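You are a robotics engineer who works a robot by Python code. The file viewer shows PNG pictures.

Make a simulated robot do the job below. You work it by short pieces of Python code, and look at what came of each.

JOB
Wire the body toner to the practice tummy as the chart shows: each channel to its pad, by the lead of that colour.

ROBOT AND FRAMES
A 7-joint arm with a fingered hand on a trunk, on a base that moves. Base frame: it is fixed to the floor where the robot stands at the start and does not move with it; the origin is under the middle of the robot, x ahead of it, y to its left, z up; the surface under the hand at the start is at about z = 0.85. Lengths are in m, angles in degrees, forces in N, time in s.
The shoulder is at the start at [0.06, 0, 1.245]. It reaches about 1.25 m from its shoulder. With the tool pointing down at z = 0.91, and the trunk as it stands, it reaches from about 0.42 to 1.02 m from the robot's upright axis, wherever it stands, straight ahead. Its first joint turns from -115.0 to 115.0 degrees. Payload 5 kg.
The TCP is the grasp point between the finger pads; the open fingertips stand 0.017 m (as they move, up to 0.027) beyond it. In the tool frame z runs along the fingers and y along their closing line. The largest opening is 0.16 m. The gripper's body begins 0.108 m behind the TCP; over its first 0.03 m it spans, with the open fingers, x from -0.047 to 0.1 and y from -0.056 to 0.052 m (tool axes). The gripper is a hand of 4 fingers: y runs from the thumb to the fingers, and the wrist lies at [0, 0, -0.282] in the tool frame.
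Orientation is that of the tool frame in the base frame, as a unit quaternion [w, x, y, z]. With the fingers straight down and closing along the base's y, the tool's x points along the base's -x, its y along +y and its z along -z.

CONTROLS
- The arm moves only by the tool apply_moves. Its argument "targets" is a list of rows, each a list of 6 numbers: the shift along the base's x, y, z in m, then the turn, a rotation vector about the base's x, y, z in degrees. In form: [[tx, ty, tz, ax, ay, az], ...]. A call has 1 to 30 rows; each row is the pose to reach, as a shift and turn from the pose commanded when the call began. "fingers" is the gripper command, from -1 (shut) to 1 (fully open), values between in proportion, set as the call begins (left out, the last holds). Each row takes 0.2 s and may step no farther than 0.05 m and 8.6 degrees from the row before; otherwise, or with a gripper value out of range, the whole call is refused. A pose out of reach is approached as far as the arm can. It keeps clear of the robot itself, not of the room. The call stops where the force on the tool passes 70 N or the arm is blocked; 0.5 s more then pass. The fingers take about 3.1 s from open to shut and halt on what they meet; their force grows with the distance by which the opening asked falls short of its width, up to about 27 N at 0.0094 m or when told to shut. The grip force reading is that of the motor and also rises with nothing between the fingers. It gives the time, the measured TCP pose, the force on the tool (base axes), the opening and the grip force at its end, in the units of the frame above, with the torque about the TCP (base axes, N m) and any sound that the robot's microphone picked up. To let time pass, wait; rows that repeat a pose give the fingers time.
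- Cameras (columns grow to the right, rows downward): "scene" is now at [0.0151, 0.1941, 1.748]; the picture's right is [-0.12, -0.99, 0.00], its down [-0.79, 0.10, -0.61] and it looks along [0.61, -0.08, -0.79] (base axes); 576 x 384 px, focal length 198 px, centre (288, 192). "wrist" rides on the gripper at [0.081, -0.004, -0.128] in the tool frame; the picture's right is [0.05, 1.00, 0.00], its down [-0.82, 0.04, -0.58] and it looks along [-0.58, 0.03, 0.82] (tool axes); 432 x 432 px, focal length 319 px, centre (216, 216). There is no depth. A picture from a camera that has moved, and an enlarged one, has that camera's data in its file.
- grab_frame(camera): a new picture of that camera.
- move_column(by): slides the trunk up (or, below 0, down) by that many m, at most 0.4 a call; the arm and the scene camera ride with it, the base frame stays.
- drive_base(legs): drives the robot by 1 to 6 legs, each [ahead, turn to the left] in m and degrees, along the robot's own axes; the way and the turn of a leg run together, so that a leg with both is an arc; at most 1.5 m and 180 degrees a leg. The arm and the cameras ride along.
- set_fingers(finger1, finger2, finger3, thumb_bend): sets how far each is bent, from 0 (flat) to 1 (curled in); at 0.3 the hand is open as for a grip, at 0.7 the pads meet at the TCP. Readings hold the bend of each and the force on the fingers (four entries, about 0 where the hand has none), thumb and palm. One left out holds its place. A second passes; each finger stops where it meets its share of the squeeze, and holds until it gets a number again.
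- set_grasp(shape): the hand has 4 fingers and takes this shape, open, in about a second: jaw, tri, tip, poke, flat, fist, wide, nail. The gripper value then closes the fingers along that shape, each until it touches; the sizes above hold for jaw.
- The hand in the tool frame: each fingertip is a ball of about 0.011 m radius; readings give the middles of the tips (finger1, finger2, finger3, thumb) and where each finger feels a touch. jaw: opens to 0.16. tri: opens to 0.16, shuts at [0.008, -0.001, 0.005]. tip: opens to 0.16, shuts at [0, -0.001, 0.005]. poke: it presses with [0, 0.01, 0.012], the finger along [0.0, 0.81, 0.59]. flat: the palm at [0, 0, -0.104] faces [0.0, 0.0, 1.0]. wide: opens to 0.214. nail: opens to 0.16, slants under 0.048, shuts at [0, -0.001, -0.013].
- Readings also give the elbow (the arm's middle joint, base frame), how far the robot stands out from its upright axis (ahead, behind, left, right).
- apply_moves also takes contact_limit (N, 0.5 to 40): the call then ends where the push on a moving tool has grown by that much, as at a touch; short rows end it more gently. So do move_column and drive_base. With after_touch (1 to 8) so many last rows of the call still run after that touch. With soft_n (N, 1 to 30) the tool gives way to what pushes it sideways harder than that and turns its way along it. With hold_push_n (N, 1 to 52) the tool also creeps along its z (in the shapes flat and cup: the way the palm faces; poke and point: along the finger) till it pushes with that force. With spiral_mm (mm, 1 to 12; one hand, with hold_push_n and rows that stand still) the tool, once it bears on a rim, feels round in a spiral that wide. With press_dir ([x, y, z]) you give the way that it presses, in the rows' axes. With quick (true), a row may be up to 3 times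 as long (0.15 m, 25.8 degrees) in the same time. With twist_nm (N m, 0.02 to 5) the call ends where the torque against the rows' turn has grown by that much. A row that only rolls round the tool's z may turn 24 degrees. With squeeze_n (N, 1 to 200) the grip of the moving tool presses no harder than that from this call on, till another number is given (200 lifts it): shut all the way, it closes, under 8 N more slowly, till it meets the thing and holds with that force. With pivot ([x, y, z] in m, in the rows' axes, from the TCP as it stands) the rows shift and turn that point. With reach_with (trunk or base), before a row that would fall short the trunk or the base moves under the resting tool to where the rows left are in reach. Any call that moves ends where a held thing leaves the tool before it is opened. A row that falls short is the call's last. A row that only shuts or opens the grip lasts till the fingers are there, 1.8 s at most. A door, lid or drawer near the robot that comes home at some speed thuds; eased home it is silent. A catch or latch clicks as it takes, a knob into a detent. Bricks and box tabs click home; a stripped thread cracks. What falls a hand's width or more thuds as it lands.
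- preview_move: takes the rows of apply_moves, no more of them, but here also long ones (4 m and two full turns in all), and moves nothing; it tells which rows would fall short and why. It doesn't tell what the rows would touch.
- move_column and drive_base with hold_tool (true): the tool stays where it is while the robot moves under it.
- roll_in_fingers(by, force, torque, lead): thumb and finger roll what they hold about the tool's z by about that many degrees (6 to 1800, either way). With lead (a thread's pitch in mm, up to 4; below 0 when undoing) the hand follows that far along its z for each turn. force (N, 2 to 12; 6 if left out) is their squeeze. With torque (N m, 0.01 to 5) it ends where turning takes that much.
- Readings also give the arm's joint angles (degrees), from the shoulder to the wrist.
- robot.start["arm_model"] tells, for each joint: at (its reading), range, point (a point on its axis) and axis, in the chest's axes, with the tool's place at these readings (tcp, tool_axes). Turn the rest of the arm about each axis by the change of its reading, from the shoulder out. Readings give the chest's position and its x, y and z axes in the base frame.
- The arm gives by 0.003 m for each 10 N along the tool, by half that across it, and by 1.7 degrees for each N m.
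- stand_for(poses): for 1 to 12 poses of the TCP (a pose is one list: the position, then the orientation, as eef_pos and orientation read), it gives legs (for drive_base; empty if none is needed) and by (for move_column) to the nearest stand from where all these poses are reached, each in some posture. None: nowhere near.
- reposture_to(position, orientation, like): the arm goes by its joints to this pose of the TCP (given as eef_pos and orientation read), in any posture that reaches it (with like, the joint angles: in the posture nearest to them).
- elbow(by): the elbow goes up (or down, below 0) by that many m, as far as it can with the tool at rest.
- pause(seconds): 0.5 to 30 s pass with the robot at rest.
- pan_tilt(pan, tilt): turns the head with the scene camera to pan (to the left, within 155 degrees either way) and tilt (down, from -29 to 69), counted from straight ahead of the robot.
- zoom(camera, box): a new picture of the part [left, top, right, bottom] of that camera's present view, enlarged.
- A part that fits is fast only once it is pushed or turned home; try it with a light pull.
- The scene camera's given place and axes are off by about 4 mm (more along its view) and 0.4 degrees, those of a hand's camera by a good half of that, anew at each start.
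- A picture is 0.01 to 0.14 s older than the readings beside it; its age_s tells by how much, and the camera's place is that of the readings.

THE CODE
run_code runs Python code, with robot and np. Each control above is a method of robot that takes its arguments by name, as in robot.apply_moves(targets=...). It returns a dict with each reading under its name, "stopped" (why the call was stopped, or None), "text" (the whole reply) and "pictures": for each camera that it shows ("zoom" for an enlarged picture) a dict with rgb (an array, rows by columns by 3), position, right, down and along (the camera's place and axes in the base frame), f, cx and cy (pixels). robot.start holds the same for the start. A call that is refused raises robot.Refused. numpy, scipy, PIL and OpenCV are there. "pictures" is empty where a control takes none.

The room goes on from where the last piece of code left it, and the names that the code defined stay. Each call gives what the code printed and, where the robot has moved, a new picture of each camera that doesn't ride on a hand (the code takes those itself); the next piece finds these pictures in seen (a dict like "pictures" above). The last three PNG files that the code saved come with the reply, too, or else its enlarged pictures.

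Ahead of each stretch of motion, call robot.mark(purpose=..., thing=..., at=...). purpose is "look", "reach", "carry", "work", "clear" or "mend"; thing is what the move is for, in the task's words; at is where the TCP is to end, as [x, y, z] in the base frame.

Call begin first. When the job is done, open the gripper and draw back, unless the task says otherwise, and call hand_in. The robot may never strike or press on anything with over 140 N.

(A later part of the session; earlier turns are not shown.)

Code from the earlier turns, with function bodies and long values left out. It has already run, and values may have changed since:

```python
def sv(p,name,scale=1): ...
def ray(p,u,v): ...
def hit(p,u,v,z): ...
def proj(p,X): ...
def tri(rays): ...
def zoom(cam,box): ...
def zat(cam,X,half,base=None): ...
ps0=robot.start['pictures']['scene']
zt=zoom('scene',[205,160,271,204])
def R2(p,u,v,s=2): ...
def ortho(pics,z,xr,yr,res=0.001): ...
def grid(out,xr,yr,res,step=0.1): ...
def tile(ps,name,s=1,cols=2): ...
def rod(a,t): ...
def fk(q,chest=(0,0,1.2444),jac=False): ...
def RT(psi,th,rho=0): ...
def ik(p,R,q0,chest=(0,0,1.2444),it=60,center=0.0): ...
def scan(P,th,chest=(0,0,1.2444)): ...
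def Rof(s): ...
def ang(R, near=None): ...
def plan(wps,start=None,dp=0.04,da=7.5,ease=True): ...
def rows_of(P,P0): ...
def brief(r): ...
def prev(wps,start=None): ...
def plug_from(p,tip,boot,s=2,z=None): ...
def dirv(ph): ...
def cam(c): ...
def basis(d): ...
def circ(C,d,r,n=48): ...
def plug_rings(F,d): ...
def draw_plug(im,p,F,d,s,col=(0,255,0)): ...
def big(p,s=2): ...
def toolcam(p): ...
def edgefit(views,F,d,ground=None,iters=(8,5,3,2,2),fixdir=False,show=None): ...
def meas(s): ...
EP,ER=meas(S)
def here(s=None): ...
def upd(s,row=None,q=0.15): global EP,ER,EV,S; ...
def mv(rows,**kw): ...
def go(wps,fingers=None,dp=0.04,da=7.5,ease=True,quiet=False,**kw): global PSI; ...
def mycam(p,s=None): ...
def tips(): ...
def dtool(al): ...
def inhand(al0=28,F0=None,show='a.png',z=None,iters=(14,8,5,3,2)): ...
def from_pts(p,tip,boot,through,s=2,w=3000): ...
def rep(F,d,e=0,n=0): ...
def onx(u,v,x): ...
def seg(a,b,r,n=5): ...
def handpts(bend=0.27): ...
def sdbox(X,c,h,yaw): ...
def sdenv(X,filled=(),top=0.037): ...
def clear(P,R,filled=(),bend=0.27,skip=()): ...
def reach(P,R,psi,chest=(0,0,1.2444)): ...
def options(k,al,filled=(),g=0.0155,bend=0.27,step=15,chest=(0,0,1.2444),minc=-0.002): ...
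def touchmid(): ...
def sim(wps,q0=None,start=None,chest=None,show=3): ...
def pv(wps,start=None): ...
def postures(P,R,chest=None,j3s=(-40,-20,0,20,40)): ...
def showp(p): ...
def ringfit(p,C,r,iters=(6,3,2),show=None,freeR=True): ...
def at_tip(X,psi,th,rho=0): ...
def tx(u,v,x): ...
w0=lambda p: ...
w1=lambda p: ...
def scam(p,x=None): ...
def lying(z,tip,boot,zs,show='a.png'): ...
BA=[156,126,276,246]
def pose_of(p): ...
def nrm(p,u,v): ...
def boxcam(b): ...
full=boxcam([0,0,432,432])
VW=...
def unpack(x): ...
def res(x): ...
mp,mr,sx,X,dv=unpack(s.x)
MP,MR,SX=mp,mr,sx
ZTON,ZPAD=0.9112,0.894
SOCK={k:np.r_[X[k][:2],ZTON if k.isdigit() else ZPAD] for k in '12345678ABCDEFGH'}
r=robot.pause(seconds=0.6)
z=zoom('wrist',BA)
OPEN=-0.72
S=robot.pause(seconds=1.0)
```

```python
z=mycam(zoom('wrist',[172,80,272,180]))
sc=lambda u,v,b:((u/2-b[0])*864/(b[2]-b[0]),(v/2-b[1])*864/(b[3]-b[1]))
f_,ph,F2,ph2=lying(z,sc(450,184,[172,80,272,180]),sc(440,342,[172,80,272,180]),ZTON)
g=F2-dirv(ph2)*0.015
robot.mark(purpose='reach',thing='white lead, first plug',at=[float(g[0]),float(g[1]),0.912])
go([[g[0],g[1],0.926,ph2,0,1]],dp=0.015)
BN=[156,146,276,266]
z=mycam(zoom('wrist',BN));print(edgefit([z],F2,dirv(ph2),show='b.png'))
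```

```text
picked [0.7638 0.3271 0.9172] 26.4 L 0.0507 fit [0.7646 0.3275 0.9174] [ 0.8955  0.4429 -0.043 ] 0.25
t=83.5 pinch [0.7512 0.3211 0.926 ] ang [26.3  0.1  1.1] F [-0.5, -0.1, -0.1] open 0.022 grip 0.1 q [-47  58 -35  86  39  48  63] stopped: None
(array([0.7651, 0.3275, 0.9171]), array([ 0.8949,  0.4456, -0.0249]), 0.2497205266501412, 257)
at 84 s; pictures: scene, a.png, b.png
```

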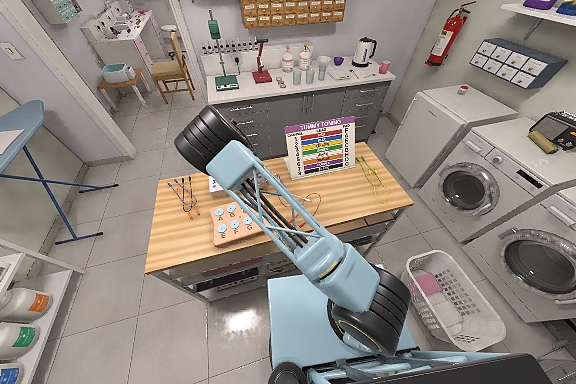

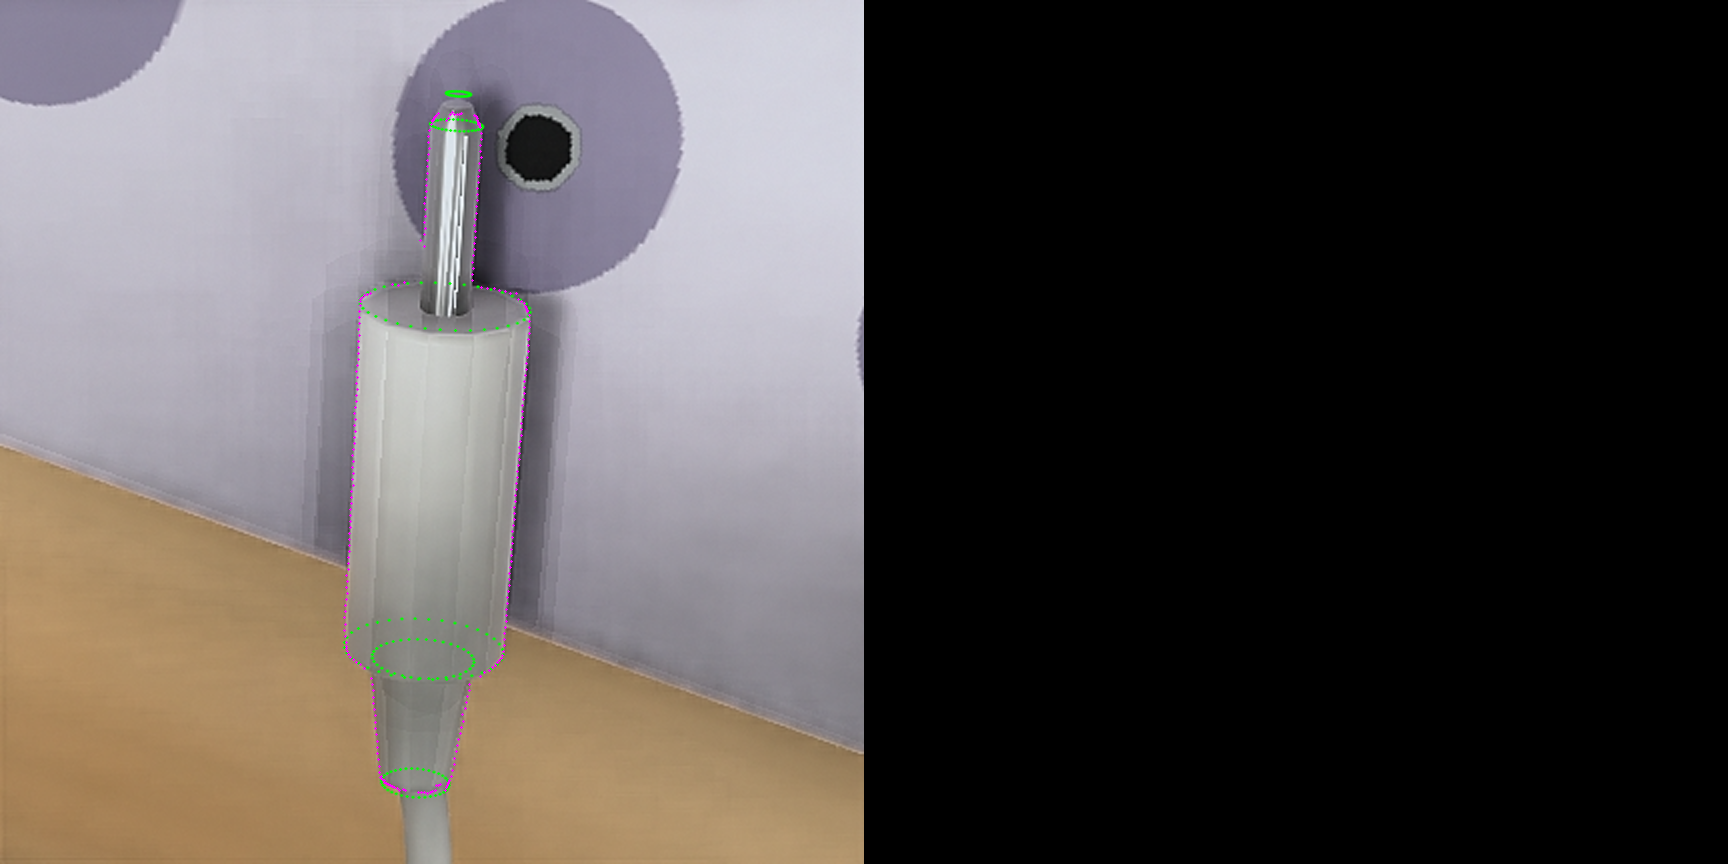

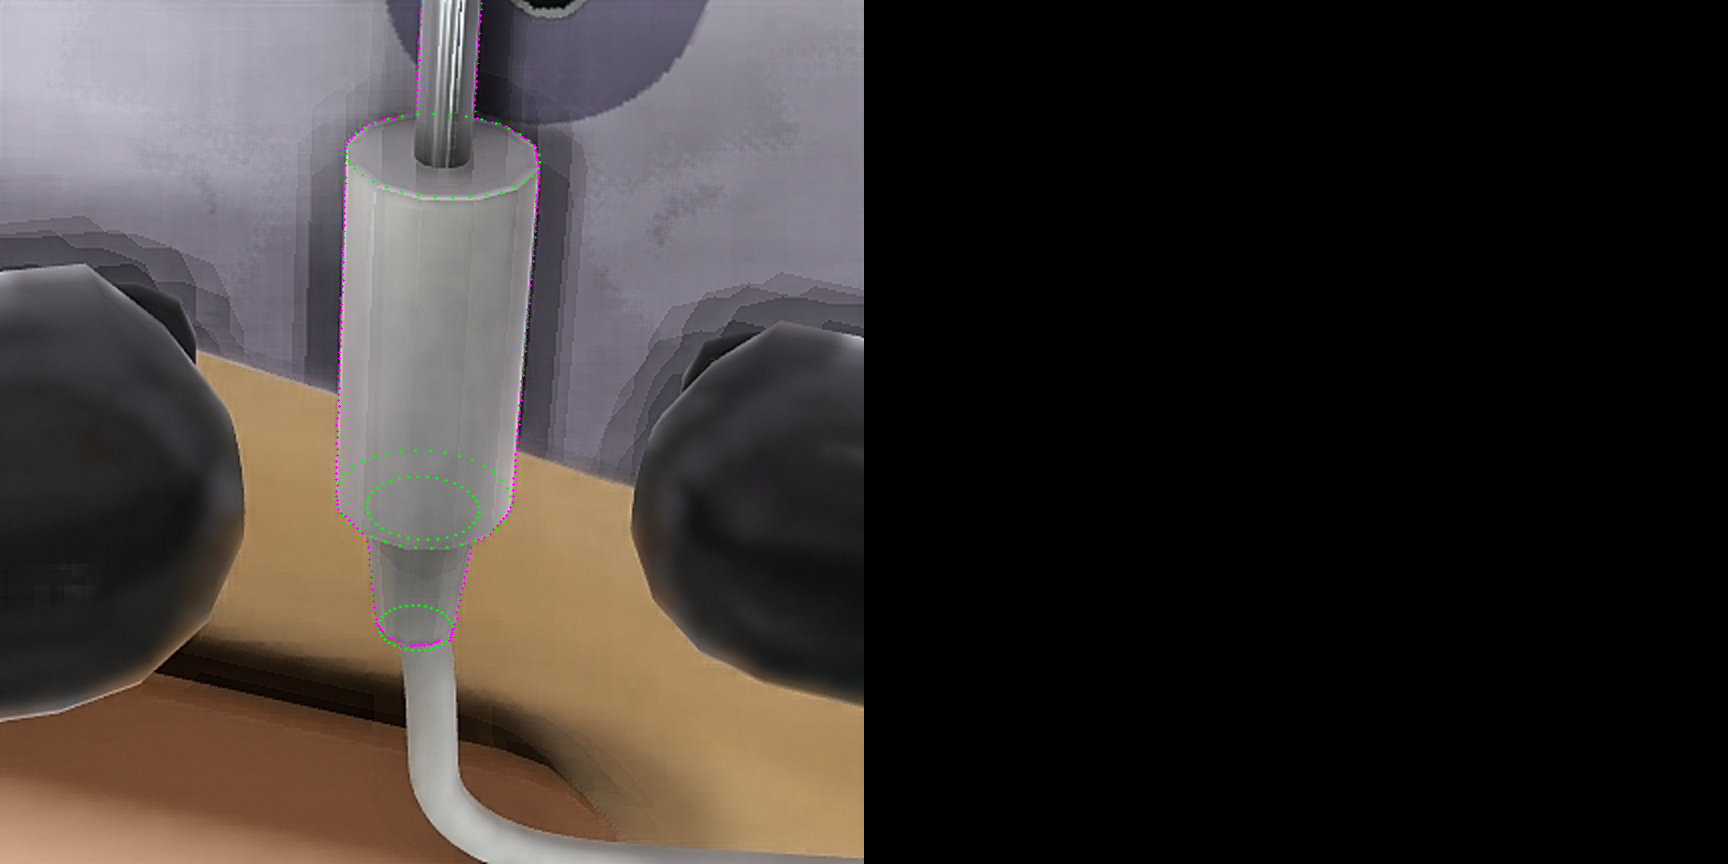

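```python
LP=0.0136
mv([[0,0,-0.002*k] for k in range(1,8)],contact_limit=2.5);brief(S);print(S['finger forces'],tips())
mv([[0,0,0]]*2,fingers=-1,squeeze_n=5,hold_push_n=2.5,press_dir=[0,0,-1]);brief(S);print(S['finger forces'],S['fingertips'],S['bend'])
robot.mark(purpose='carry',thing='white lead, first plug',at=[0.751,0.321,0.935])
mv([[0,0,0.005],[0,0,0.013],[0,0,0.021]]);brief(S);print(S['finger forces'],S['fingertips'],S['bend'])
BN=[156,126,276,246]
def dA(al): return np.array([np.cos(np.radians(al)),0,np.sin(np.radians(al))])
def rep(F,d,e=0,n=0): print('face',F,'alpha %.1f skew %.1f'%(np.degrees(np.arctan2(d[2],abs(d[0]))),np.degrees(np.arcsin(d[1]))),'tip',F+d*LP,'err %.2f n %d'%(e,n),'axis z at x=0: %.4f'%(F[2]-F[0]*d[2]/d[0]))
z=toolcam(zoom('wrist',BN));F,d,e,n=edgefit([z],[0.015,-0.002,-0.005],dA(0),iters=(12,8,5,3,2),show='a.png');rep(F,d,e,n)
```

```text
t=85.3 pinch [0.7512 0.322  0.9164] ang [26.4  0.   1.1] F [-0.7, -1.3, 1.4] open 0.0221 grip 0.0 q [-47  59 -34  86  39  48  63] stopped: stopped in row 6: the force on the tool changed by as much as was asked; the commanded pose now lies on the row's line, as far along as the tool got
   > touch: [-, -, -, [-0.0002, -0.0238, 0.0]]
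   > stopped in row 6: the force on the tool changed by as much as was asked; the commanded pose now lies on the row's line, as far along as the tool got
[0.1, 0.1, 0.0, 0.0, 0.9, 0.1] [[0.8344 0.223  0.9281]
 [0.7617 0.3014 0.9234]
 [0.7804 0.1953 0.9275]
 [0.741  0.3424 0.9241]]
t=87.6 pinch [0.7521 0.319  0.9159] ang [26.2  0.3  1.8] F [2.4, -2.5, 3.3] open 0.0056 grip 4.8 q [-47  59 -35  86  39  48  63] stopped: None
   > mean force: [1.03, -2.09, 3.34]
   > touch: [[0.0306, 0.1109, 0.0031], [0.0006, 0.0033, -0.0085], [-0.028, 0.0926, 0.002], [0.0004, -0.0086, -0.0095]]
[3.4, 3.5, 0.6, 0.0, 3.9, 0.0] [[0.0296, 0.1133, -0.007], [0.0004, 0.0117, -0.0122], [-0.0299, 0.1021, 0.0012], [-0.0004, -0.017, -0.015]] [0.12, 0.74, 0.21, 0.59]
t=88.7 pinch [0.752  0.3199 0.9367] ang [26.3  0.2  1.5] F [-0.1, 0.4, -0.5] open 0.0056 grip 5.1 q [-47  57 -35  86  38  49  63] stopped: None
   > touch: [-, [0.0, 0.0034, -0.0089], -, [0.0, -0.0068, -0.0105]]
[0.0, 3.5, 0.0, 0.0, 3.6, 0.0] [[0.0303, 0.1, 0.0017], [0.0004, 0.0117, -0.0122], [-0.0301, 0.1003, 0.0021], [-0.0004, -0.017, -0.015]] [0.23, 0.74, 0.22, 0.59]
face [ 0.0153 -0.0023 -0.0062] alpha 2.1 skew 0.5 tip [ 0.0288 -0.0022 -0.0057] err 0.38 n 204 axis z at x=0: -0.0068
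at 89 s; pictures: scene, a.png
```

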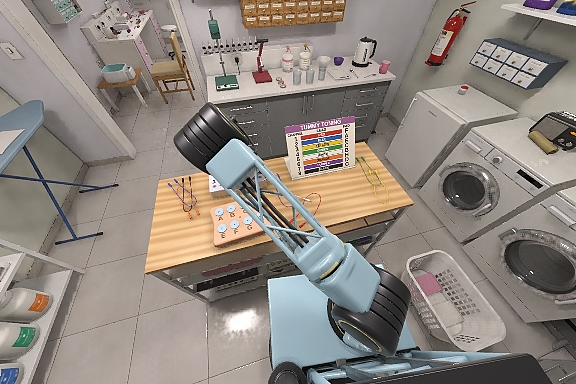

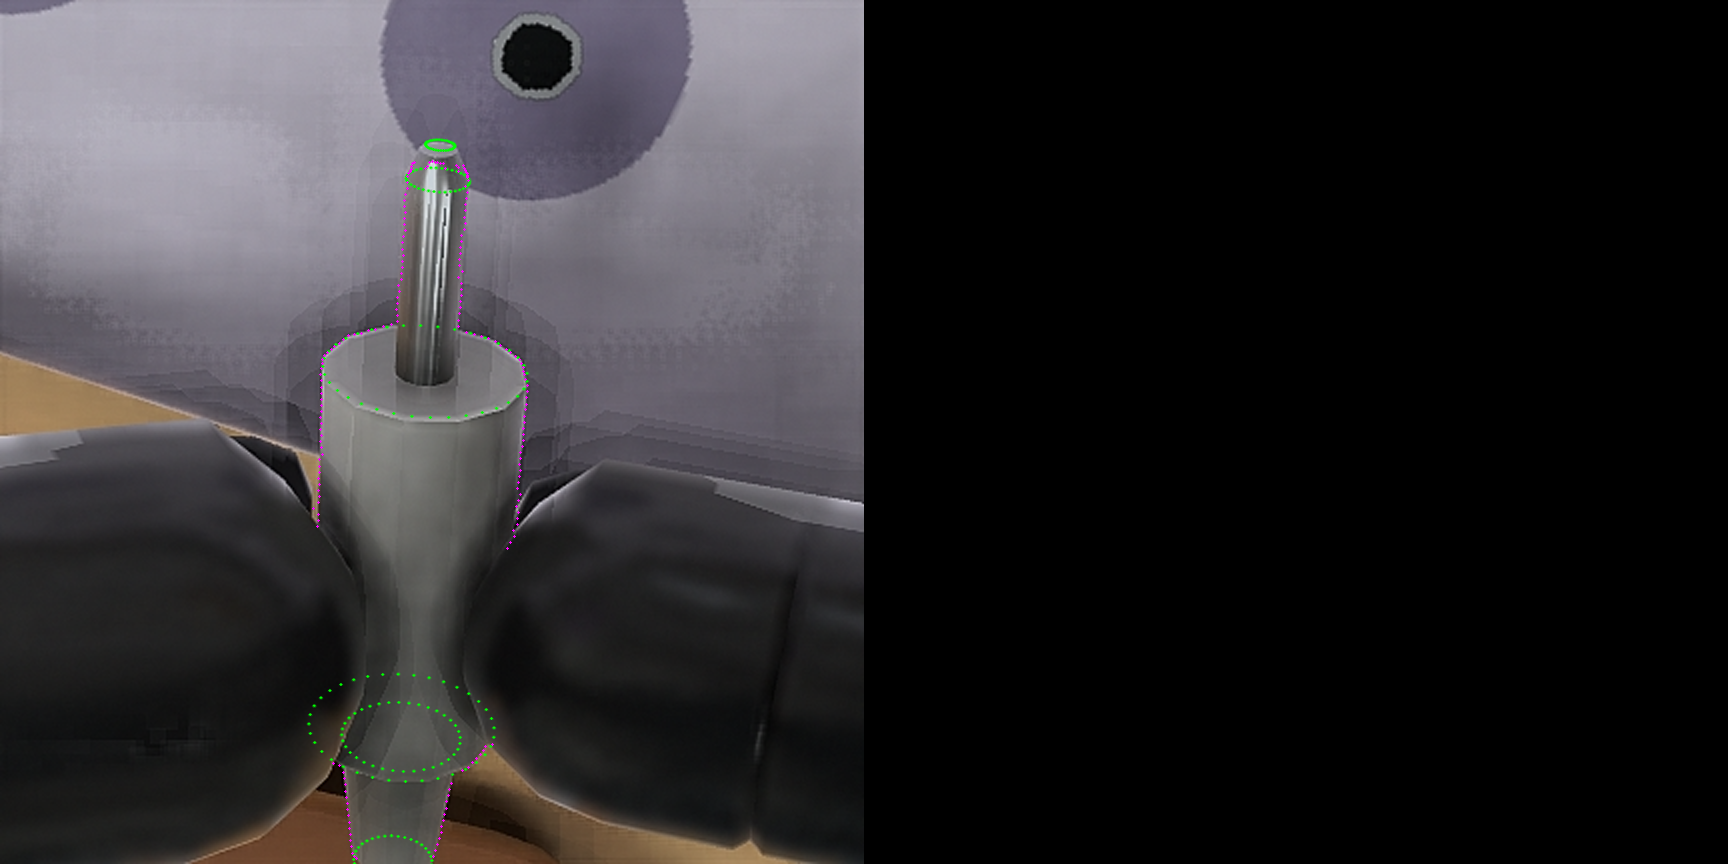

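```python
Fh,dh=F,d
def camat(pose,p):
    P,R=pose;q=dict(p);q['position']=P+R@MP;M=R@MR;q['right'],q['down'],q['along']=M[:,0],M[:,1],M[:,2];return q
c_=camat(VW[5],full);print(hit(c_,133/2,45/2,ZTON),hit(c_,858/2,285/2,ZTON))
TC=np.array([hit(scam(zt),u/2,v/2,ZTON) for u,v in [(68,272),(988,97),(1062,362),(84,570)]]);print(TC)
row=(SOCK['8']-SOCK['1']);row/=np.linalg.norm(row);nb=np.array([-row[1],row[0],0]);TYAW=np.degrees(np.arctan2(nb[1],nb[0]));print(TYAW,[(c-SOCK['8'])@np.c_[nb,row] for c in TC])
st=SOCK['8']+nb*(0.0945+0.0145)+row*0.003
robot.mark(purpose='work',thing='white plug, swung pin-down on the toner edge',at=[float(st[0]),float(st[1]),0.89])
W=[[0.83,0.29,0.955,15,0,0],[st[0],st[1],0.935,TYAW,0,0]]
sim(W)
if pv(W): go(W,dp=0.025)
sv(cam('wrist'),'a.png',2)
```

```text
[0.8393 0.5425 0.9112] [0.8814 0.2426 0.9112]
[[0.8392 0.5456 0.9112]
 [0.8818 0.2405 0.9112]
 [0.7572 0.2226 0.9112]
 [0.7112 0.5264 0.9112]]
8.20778127879923 [array([ 0.0927, -0.28  ]), array([0.0913, 0.028 ]), array([-0.0345,  0.028 ]), array([-0.0367, -0.2792])]
1 [ 0.79  0.31  0.95 20.81  0.07  0.54] [-45  59 -37  81  39  53  67] 0.0000 elbow [0.39 0.29 1.47]
4 [0.9  0.27 0.94 8.21 0.   0.  ] [-35  69 -39  59  41  64  80] 0.0000 elbow [0.47 0.25 1.39]
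[0.896 0.268 0.935 8.208 0.    0.   ] 4 rows: every row is in reach
t=90.9 pinch [0.8952 0.2687 0.9342] ang [ 8.4 -0.1 -0.3] F [0.7, 0.3, 0.4] open 0.0056 grip 4.8 q [-35  69 -38  59  41  64  80] stopped: None
   > touch: [-, [-0.0002, 0.0037, -0.0089], -, [-0.0004, -0.0069, -0.009]]
at 91 s; pictures: scene, a.png
```

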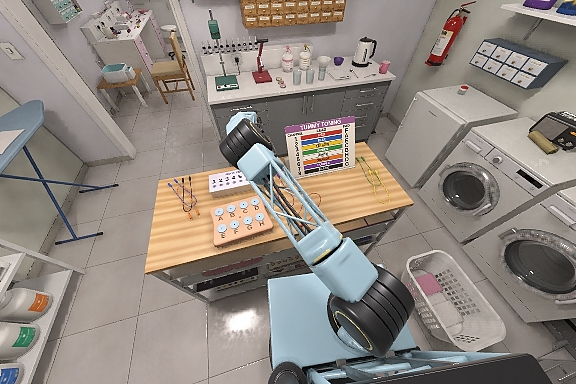

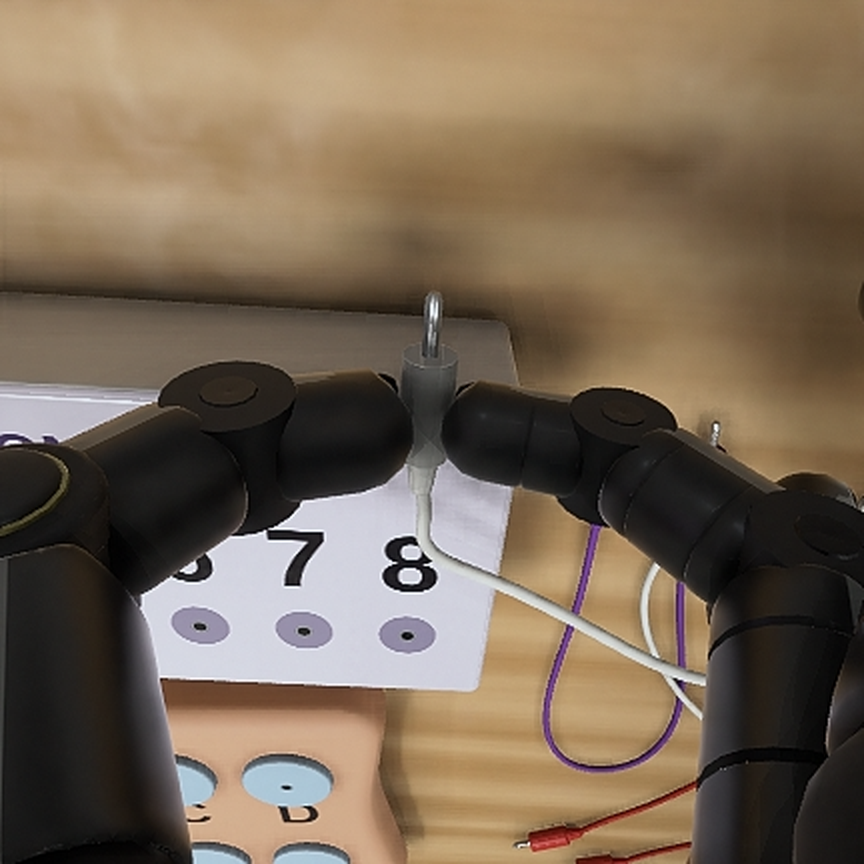

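```python
z=mycam(zoom('wrist',[0,130,100,230]));sv(z,'a.png',2)
p=mycam(cam('wrist'))
for u,v,zz in [(20,294,0.85),(490,321,0.85),(20,383,ZTON-0.002),(20,396,ZTON),(140,402,ZTON),(407,635,ZTON)]:
    X_=hit(p,u/2,v/2,zz);print(X_,'tool',ER.T@(X_-EP),'from s8',(X_-SOCK['8'])@np.c_[nb,row])
```

```text
[0.86  0.404 0.85 ] tool [-0.015  -0.1401  0.079 ] from s8 [ 0.093  -0.1369]
[0.8822 0.2458 0.85  ] tool [-0.016   0.0197  0.0782] from s8 [0.0925 0.0229]
[0.8669 0.3728 0.9092] tool [-0.0128 -0.1085  0.0196] from s8 [ 0.0955 -0.105 ]
[0.8642 0.3722 0.9112] tool [-0.0155 -0.1083  0.0176] from s8 [ 0.0927 -0.1048]
[0.8687 0.3414 0.9112] tool [-0.0156 -0.0772  0.0175] from s8 [ 0.0927 -0.0737]
[0.7875 0.2556 0.9112] tool [-0.1084 -0.0042  0.0173] from s8 [ 0.0001 -0.0004]
at 91 s; pictures: a.png
```

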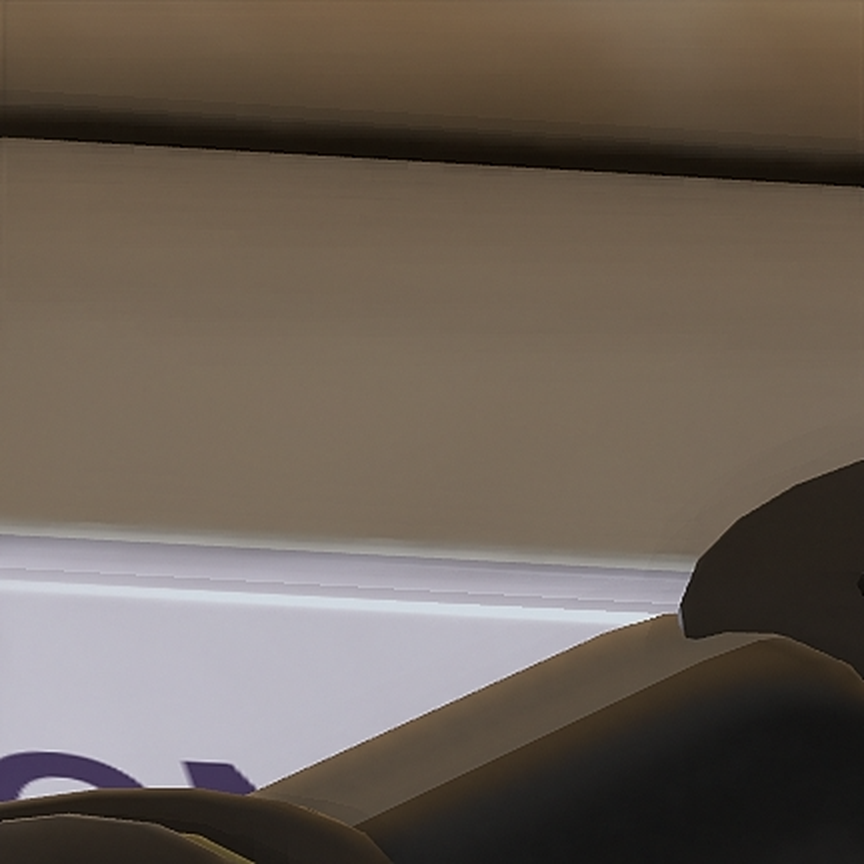

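```python
dx=ER[:,0]*0.001
mv([[dx[0],dx[1],-0.009],[dx[0],dx[1],-0.016]]+[[dx[0],dx[1],-0.016-0.003*k] for k in range(1,5)])
brief(S);print(S['finger forces'],S['fingertips'][1],S['fingertips'][3],S['bend'])
BN=[156,126,276,266];BN=[146,116,286,256]
z=toolcam(zoom('wrist',BN));sv(z,'a.png',2)
```

```text
t=92.8 pinch [0.8959 0.2692 0.9067] ang [ 8.2 -0.2 -0.4] F [0.3, 0.7, 1.0] open 0.0048 grip 3.0 q [-34  71 -38  58  41  62  80] stopped: None
   > touch: [-, [-0.0006, 0.0029, -0.0062], -, [-0.0017, -0.0084, -0.0061]]
[0.0, 2.9, 0.0, 0.0, 3.3, 0.1] [-0.0007, 0.011, -0.0123] [-0.0004, -0.017, -0.015] [0.21, 0.74, 0.22, 0.59]
at 93 s; pictures: scene, a.png
```

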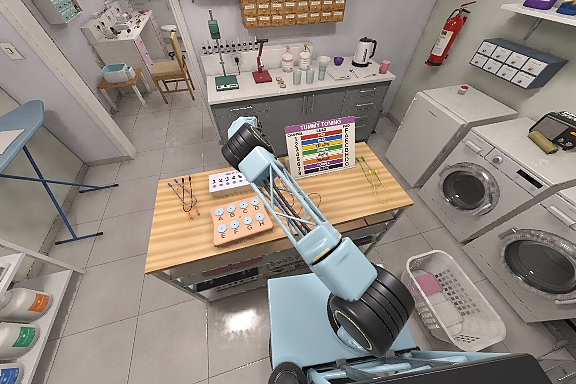

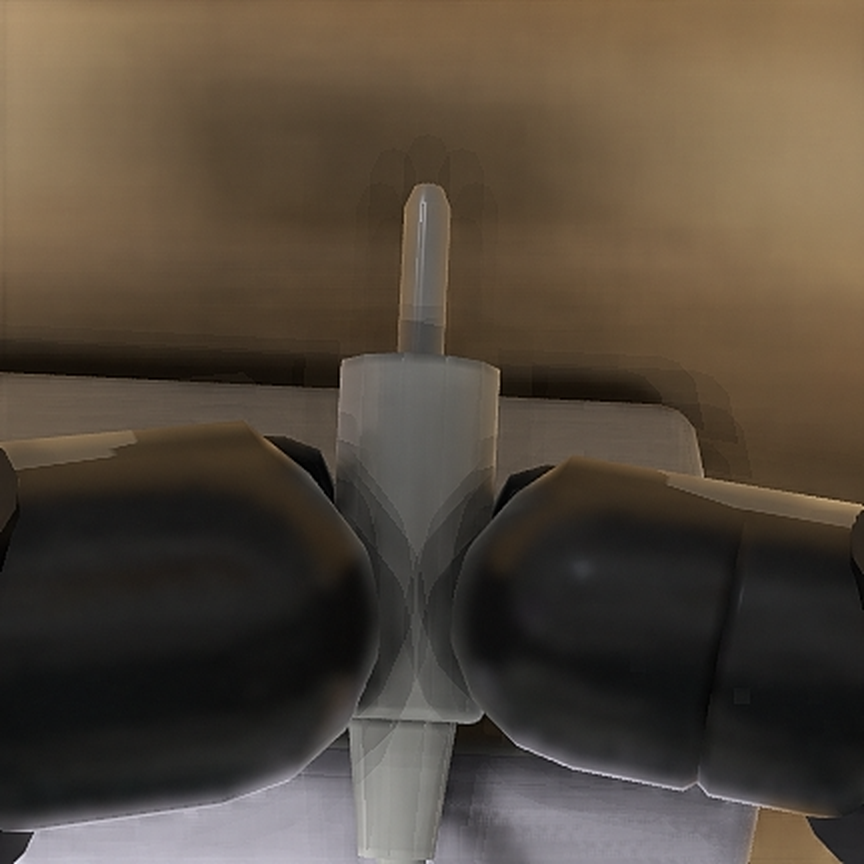

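```python
def fitA(z,tip,boot,show='a.png',thr=None):
    F,d=from_pts(z,tip,boot,np.array([0,-0.002,-0.006]) if thr is None else thr);rep(F,d)
    F,d,e,n=edgefit([z],F,d,iters=(5,3,2,2),show=show);rep(F,d,e,n)
    c=np.array([0,0,-0.0136]);t=(c-F)@d;o=F+d*t-c;print('ball line: %.1f mm behind the face, off axis %.1f mm'%(-t*1000,np.hypot(o[0],o[2])*1000))
    return F,d
F,d=fitA(z,(427,203),(394,858))
```

```text
face [ 0.011  -0.0026  0.0043] alpha 43.0 skew 0.5 tip [ 0.021  -0.0025  0.0136] err 0.00 n 0 axis z at x=0: -0.0060
face [ 0.0112 -0.0026  0.0032] alpha 33.7 skew 0.2 tip [ 0.0225 -0.0025  0.0107] err 0.36 n 267 axis z at x=0: -0.0043
ball line: 18.6 mm behind the face, off axis 7.7 mm
at 93 s; pictures: a.png
```

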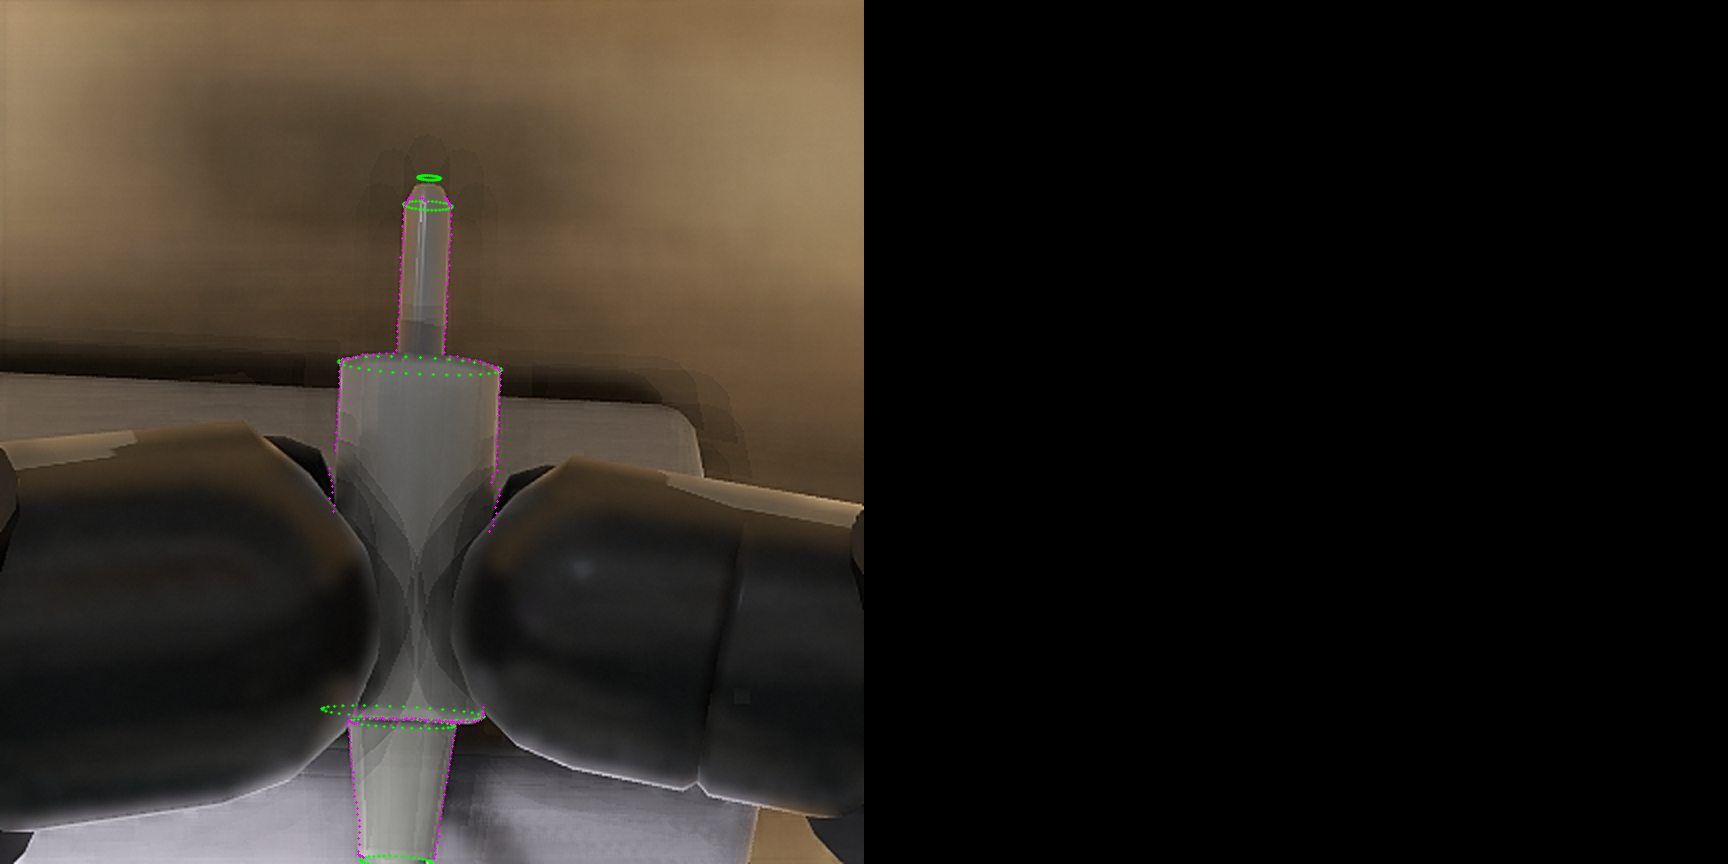

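```python
mv([[0,0,-0.003*k] for k in range(1,5)])
brief(S);print(S['finger forces'],S['fingertips'][1],S['fingertips'][3],S['bend'])
z=toolcam(zoom('wrist',BN));sv(z,'b.png',2)
def ballrep(F,d):
    c=np.array([0,0,-0.0136]);t=(c-F)@d;o=F+d*t-c;print('   ball line: %.1f mm behind the face, off axis %.1f mm'%(-t*1000,np.sign(o@[-np.sign(d[0])*d[2],0,abs(d[0])])*np.hypot(o[0],o[2])*1000))
def track(z,F0s,show='a.png'):
    best=None
    for F0,d0 in F0s:
        try: F,d,e,n=edgefit([z],F0,d0,iters=(12,8,5,3,2))
        except Exception as ex: continue
        if best is None or e/n<best[2]/best[3]: best=(F,d,e,n)
    F,d,e,n=edgefit([z],best[0],best[1],iters=(2,),show=show);rep(F,d,e,n);ballrep(F,d);return F,d
def guess(al,off,g,s=1):
    a=np.radians(al);d=np.array([s*np.cos(a),0,np.sin(a)]);n=np.array([-s*np.sin(a),0,np.cos(a)]);return np.array([0,-0.0024,-0.0136])+n*off+d*g,d
F,d=track(z,[guess(a,o,0.02) for a in (45,55,62) for o in (0.005,0.008)])
```

```text
t=94.0 pinch [0.8962 0.2695 0.8946] ang [ 8.1 -0.2 -0.4] F [1.1, -0.2, -0.6] open 0.0045 grip 2.9 q [-34  72 -37  58  41  62  80] stopped: None
   > touch: [-, [-0.0051, 0.0042, -0.0049], -, [-0.0049, -0.0076, -0.0072]]
[0.0, 2.3, 0.0, 0.0, 2.5, 0.0] [-0.0007, 0.011, -0.0123] [-0.0004, -0.017, -0.015] [0.15, 0.74, 0.15, 0.59]
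face [ 0.0005 -0.0027  0.0111] alpha 64.4 skew -0.7 tip [ 0.0064 -0.0029  0.0234] err 0.48 n 172 axis z at x=0: 0.0101
   ball line: 22.6 mm behind the face, off axis 10.2 mm
at 94 s; pictures: scene, b.png, a.png
```

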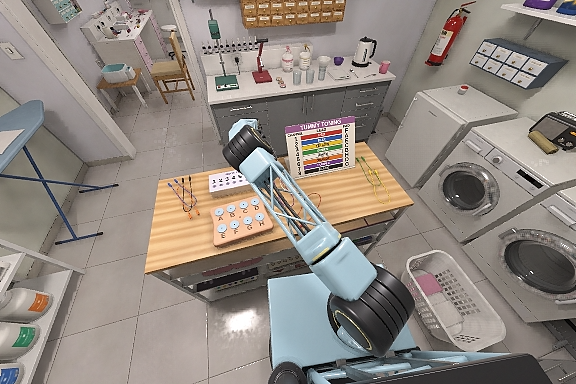

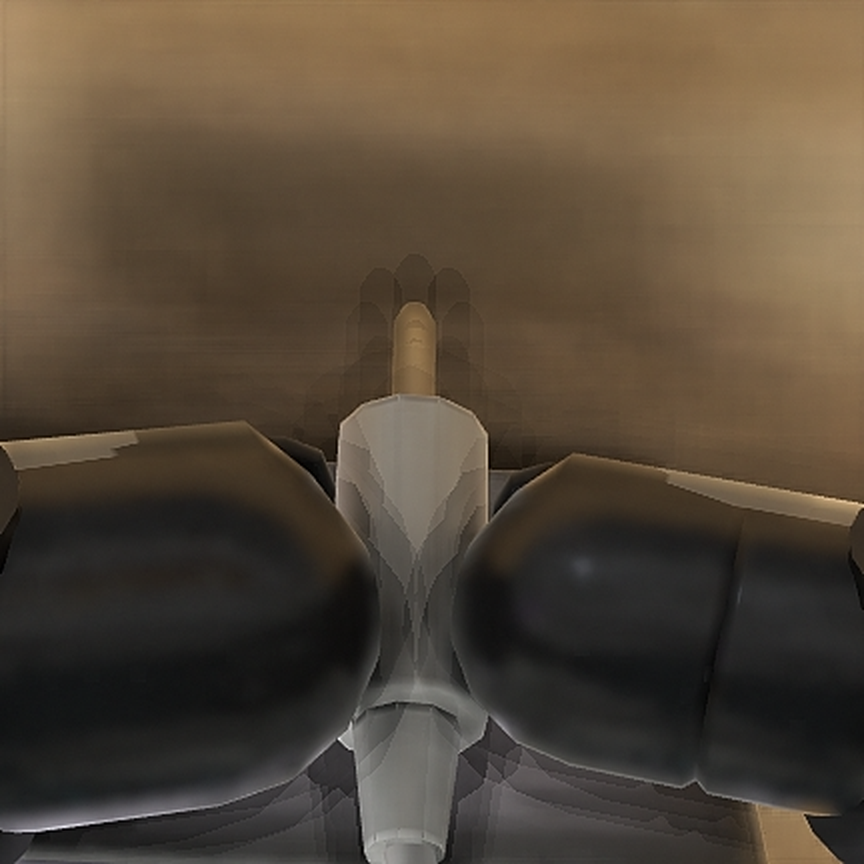

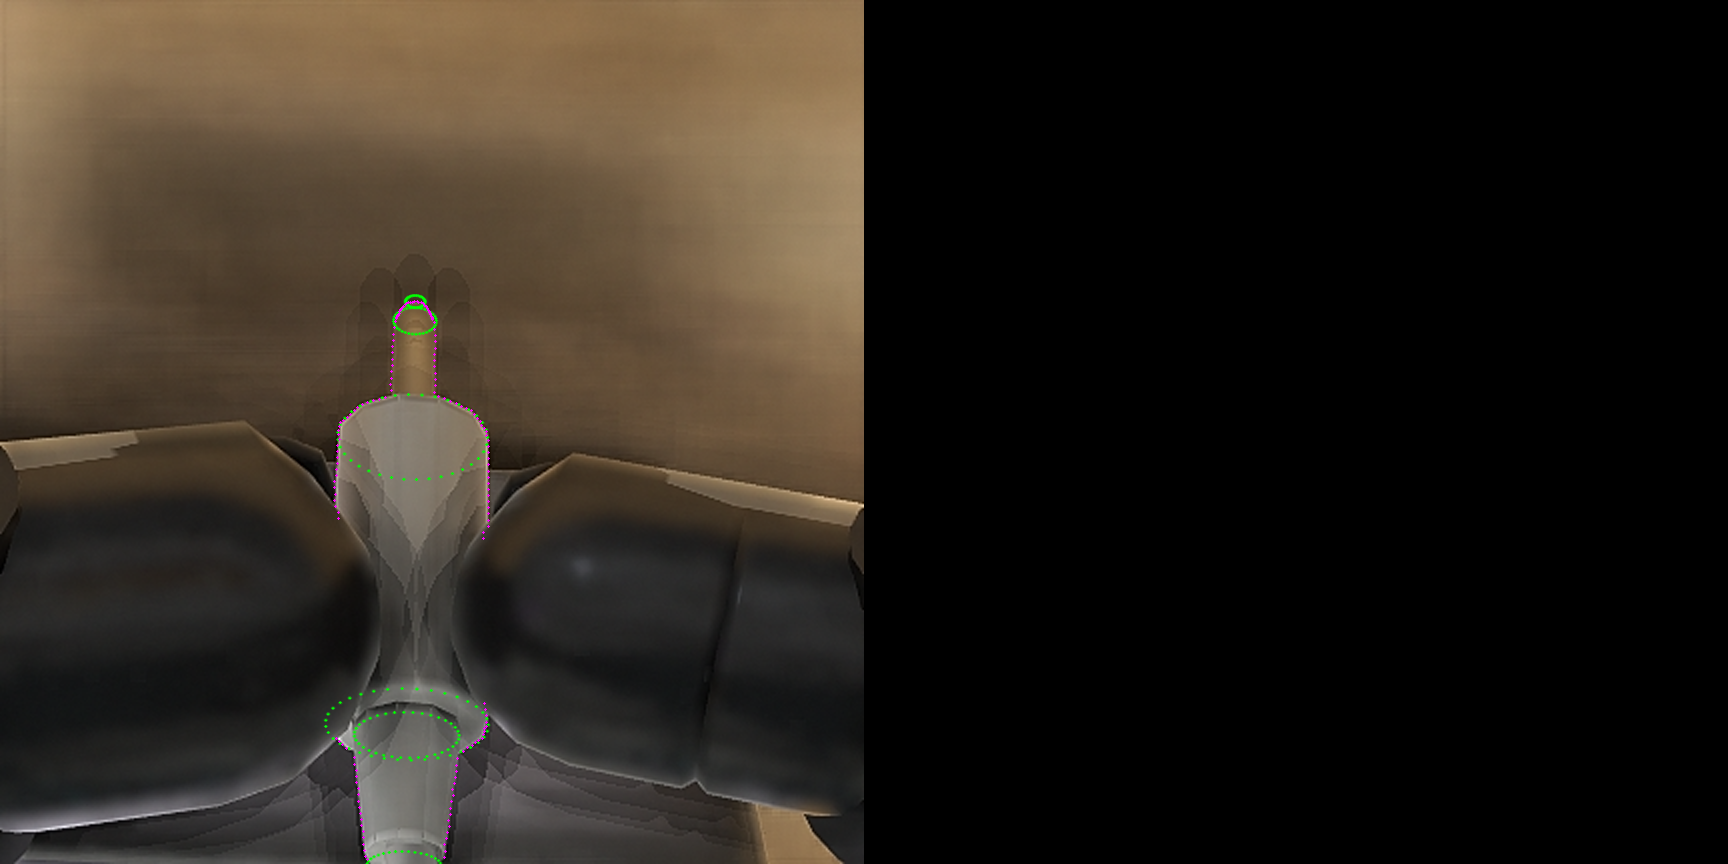

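```python
zb_=mycam(z)
o,dr=ray(zb_,700/2,470/2);t=((SOCK['8']+nb*0.092-o)@nb)/(dr@nb);Xc=o+dr*t;print('corner',Xc,(Xc-SOCK['8'])@np.c_[nb,row])
o,dr=ray(zb_,760/2,850/2);print((hit(zb_,757/2,850/2,ZTON-0.001)-SOCK['8'])@np.c_[nb,row])
PIN=np.array([0,-0.0024,-0.0136])
CRR=SOCK['8']+nb*0.095+row*0.030
psi=-27;bv=dirv(psi)
W=[list((CRR+nb*0.026-row*0.012)[:2])+[0.905,-3,-14,0],list((CRR+bv*0.023)[:2])+[0.904,psi,-26,0]]
print(here());sim(W,show=1);pv(W)
R=RT(psi,-26);P=np.array(W[-1][:3])-R@PIN;H,nm=handpts(0.15);X_=P+H[:,:3]@R.T
for k,v in sdenv(X_).items(): i=(v-H[:,3]).argmin();print(k,nm[i],(v-H[:,3])[i].round(4),X_[i])
print([hit(scam(ps0),u,v,0.85)[:2].round(3) for u,v in [(291.5,180),(355.3,167.5),(284.5,158)]])
```

```text
corner [0.8825 0.2405 0.8496] [0.092  0.0281]
[0.0977 0.0251]
[ 0.8961  0.2703  0.9022  8.0953 -0.1999 -0.4178]
1 [ 0.9   0.26  0.9   4.03 -6.49 -0.18] [-30  77 -38  47  40  73  87] 0.0001 elbow [0.5  0.23 1.32]
2 [  0.91   0.26   0.9   -0.86 -12.13  -0.02] [-26  81 -38  34  41  84  95] 0.0000 elbow [0.52 0.19 1.28]
3 [  0.91   0.25   0.9   -6.71 -16.76   0.  ] [-21  87 -37  21  42  93 104] 0.0001 elbow [0.54 0.15 1.24]
4 [  0.91   0.24   0.9  -13.08 -20.68   0.  ] [-18  89 -36  16  44  97 111] 0.0062 elbow [0.54 0.13 1.22]
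5 [  0.91   0.24   0.9  -19.86 -23.8    0.  ] [-16  89 -33  16  44  98 117] 0.0080 elbow [0.55 0.11 1.21]
6 [  0.91   0.23   0.9  -27.   -26.     0.  ] [-14  90 -32  15  47 100 123] 0.0070 elbow [0.55 0.1  1.21]
[  0.906   0.229   0.904 -27.    -26.      0.   ] 6 rows: would fall short: row 4, 5, 6 (row 4: the arm is stretched; short by 0.003 m and 4.0 degrees; the last pose is in reach with the trunk moved by -0.1 m; with reach_with the robot looks for a place from which the
table f1 0.0228 [0.8766 0.1201 0.8826]
toner th 0.0244 [0.9144 0.2453 0.9035]
tummy f3 0.1778 [0.8286 0.1445 0.9089]
chart f1 0.0204 [0.8766 0.1201 0.8826]
[array([0.797, 0.07 ]), array([ 0.85 , -0.349]), array([0.997, 0.089])]
at 94 s; pictures: scene
```

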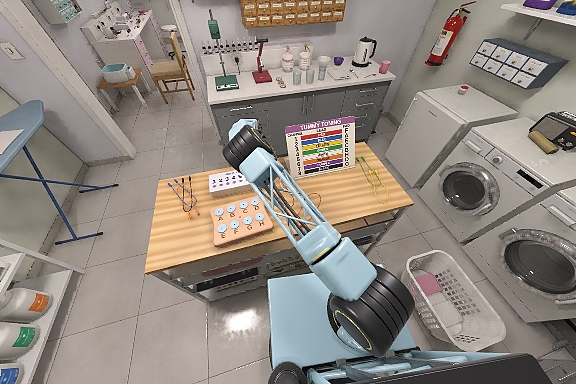

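```python
robot.mark(purpose='work',thing='white plug, seated in the pinch on the toner corner',at=[0.895,0.235,0.892])
go([list((CRR+nb*0.024-row*0.02)[:2])+[0.906,3,-10,0]],dp=0.008,da=4)
s_=robot.move_column(by=-0.1,hold_tool=True);upd(s_);brief(S)
W=[list((CRR+bv*0.022)[:2])+[0.904,psi,-26,0]]
sim(W)
if pv(W): go(W,dp=0.008,da=5)
print(S['finger forces'],S['chest position'])
z=toolcam(zoom('wrist',BN));F,d=track(z,[(F,d)]+[guess(a,0.008,0.022) for a in (45,55)]);sv(cam('wrist'),'b.png',2)
```

```text
t=95.4 pinch [0.9066 0.262  0.9055] ang [  3.  -10.1  -0. ] F [0.1, -0.4, -0.4] open 0.0043 grip 3.3 q [-28  80 -37  39  40  80  90] stopped: None
   > touch: [-, [-0.0051, 0.0038, -0.0031], -, [-0.0056, -0.0078, -0.0049]]
t=97.7 pinch [0.9068 0.2616 0.9067] ang [  3.  -10.1  -0.1] F [0.5, 0.3, -1.0] open 0.0043 grip 3.2 q [-28  73 -39  40  39  85  90] stopped: None
   > touch: [-, [-0.0054, 0.0038, -0.0034], -, [-0.0048, -0.0077, -0.0054]]
1 [  0.91   0.26   0.91  -3.   -13.31  -0.11] [-26  75 -39  35  40  90  97] 0.0000 elbow [0.51 0.19 1.24]
4 [  0.91   0.24   0.9  -21.   -22.83  -0.03] [-17  82 -36  19  46 103 117] 0.0001 elbow [0.55 0.12 1.18]
5 [  0.91   0.23   0.9  -27.   -26.     0.  ] [-14  85 -34  13  49 106 125] 0.0001 elbow [0.55 0.1  1.16]
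[  0.905   0.229   0.904 -27.    -26.      0.   ] 5 rows: every row is in reach
t=100.0 pinch [0.9056 0.2294 0.904 ] ang [-26.9 -25.9   0. ] F [-0.1, 0.5, -0.8] open 0.0039 grip 5.4 q [-14  85 -33  12  48 106 125] stopped: None
   > touch: [-, [-0.0051, 0.0039, -0.0027], -, [-0.0051, -0.0076, -0.0043]]
[0.1, 3.9, 0.0, 0.0, 3.8, 0.1] [0.0017, 0.0003, 1.1442]
face [ 0.0049 -0.0024  0.0083] alpha 39.5 skew 0.6 tip [ 0.0154 -0.0023  0.0169] err 0.39 n 184 axis z at x=0: 0.0042
   ball line: 17.7 mm behind the face, off axis 13.8 mm
at 100 s; pictures: scene, a.png, b.png
```

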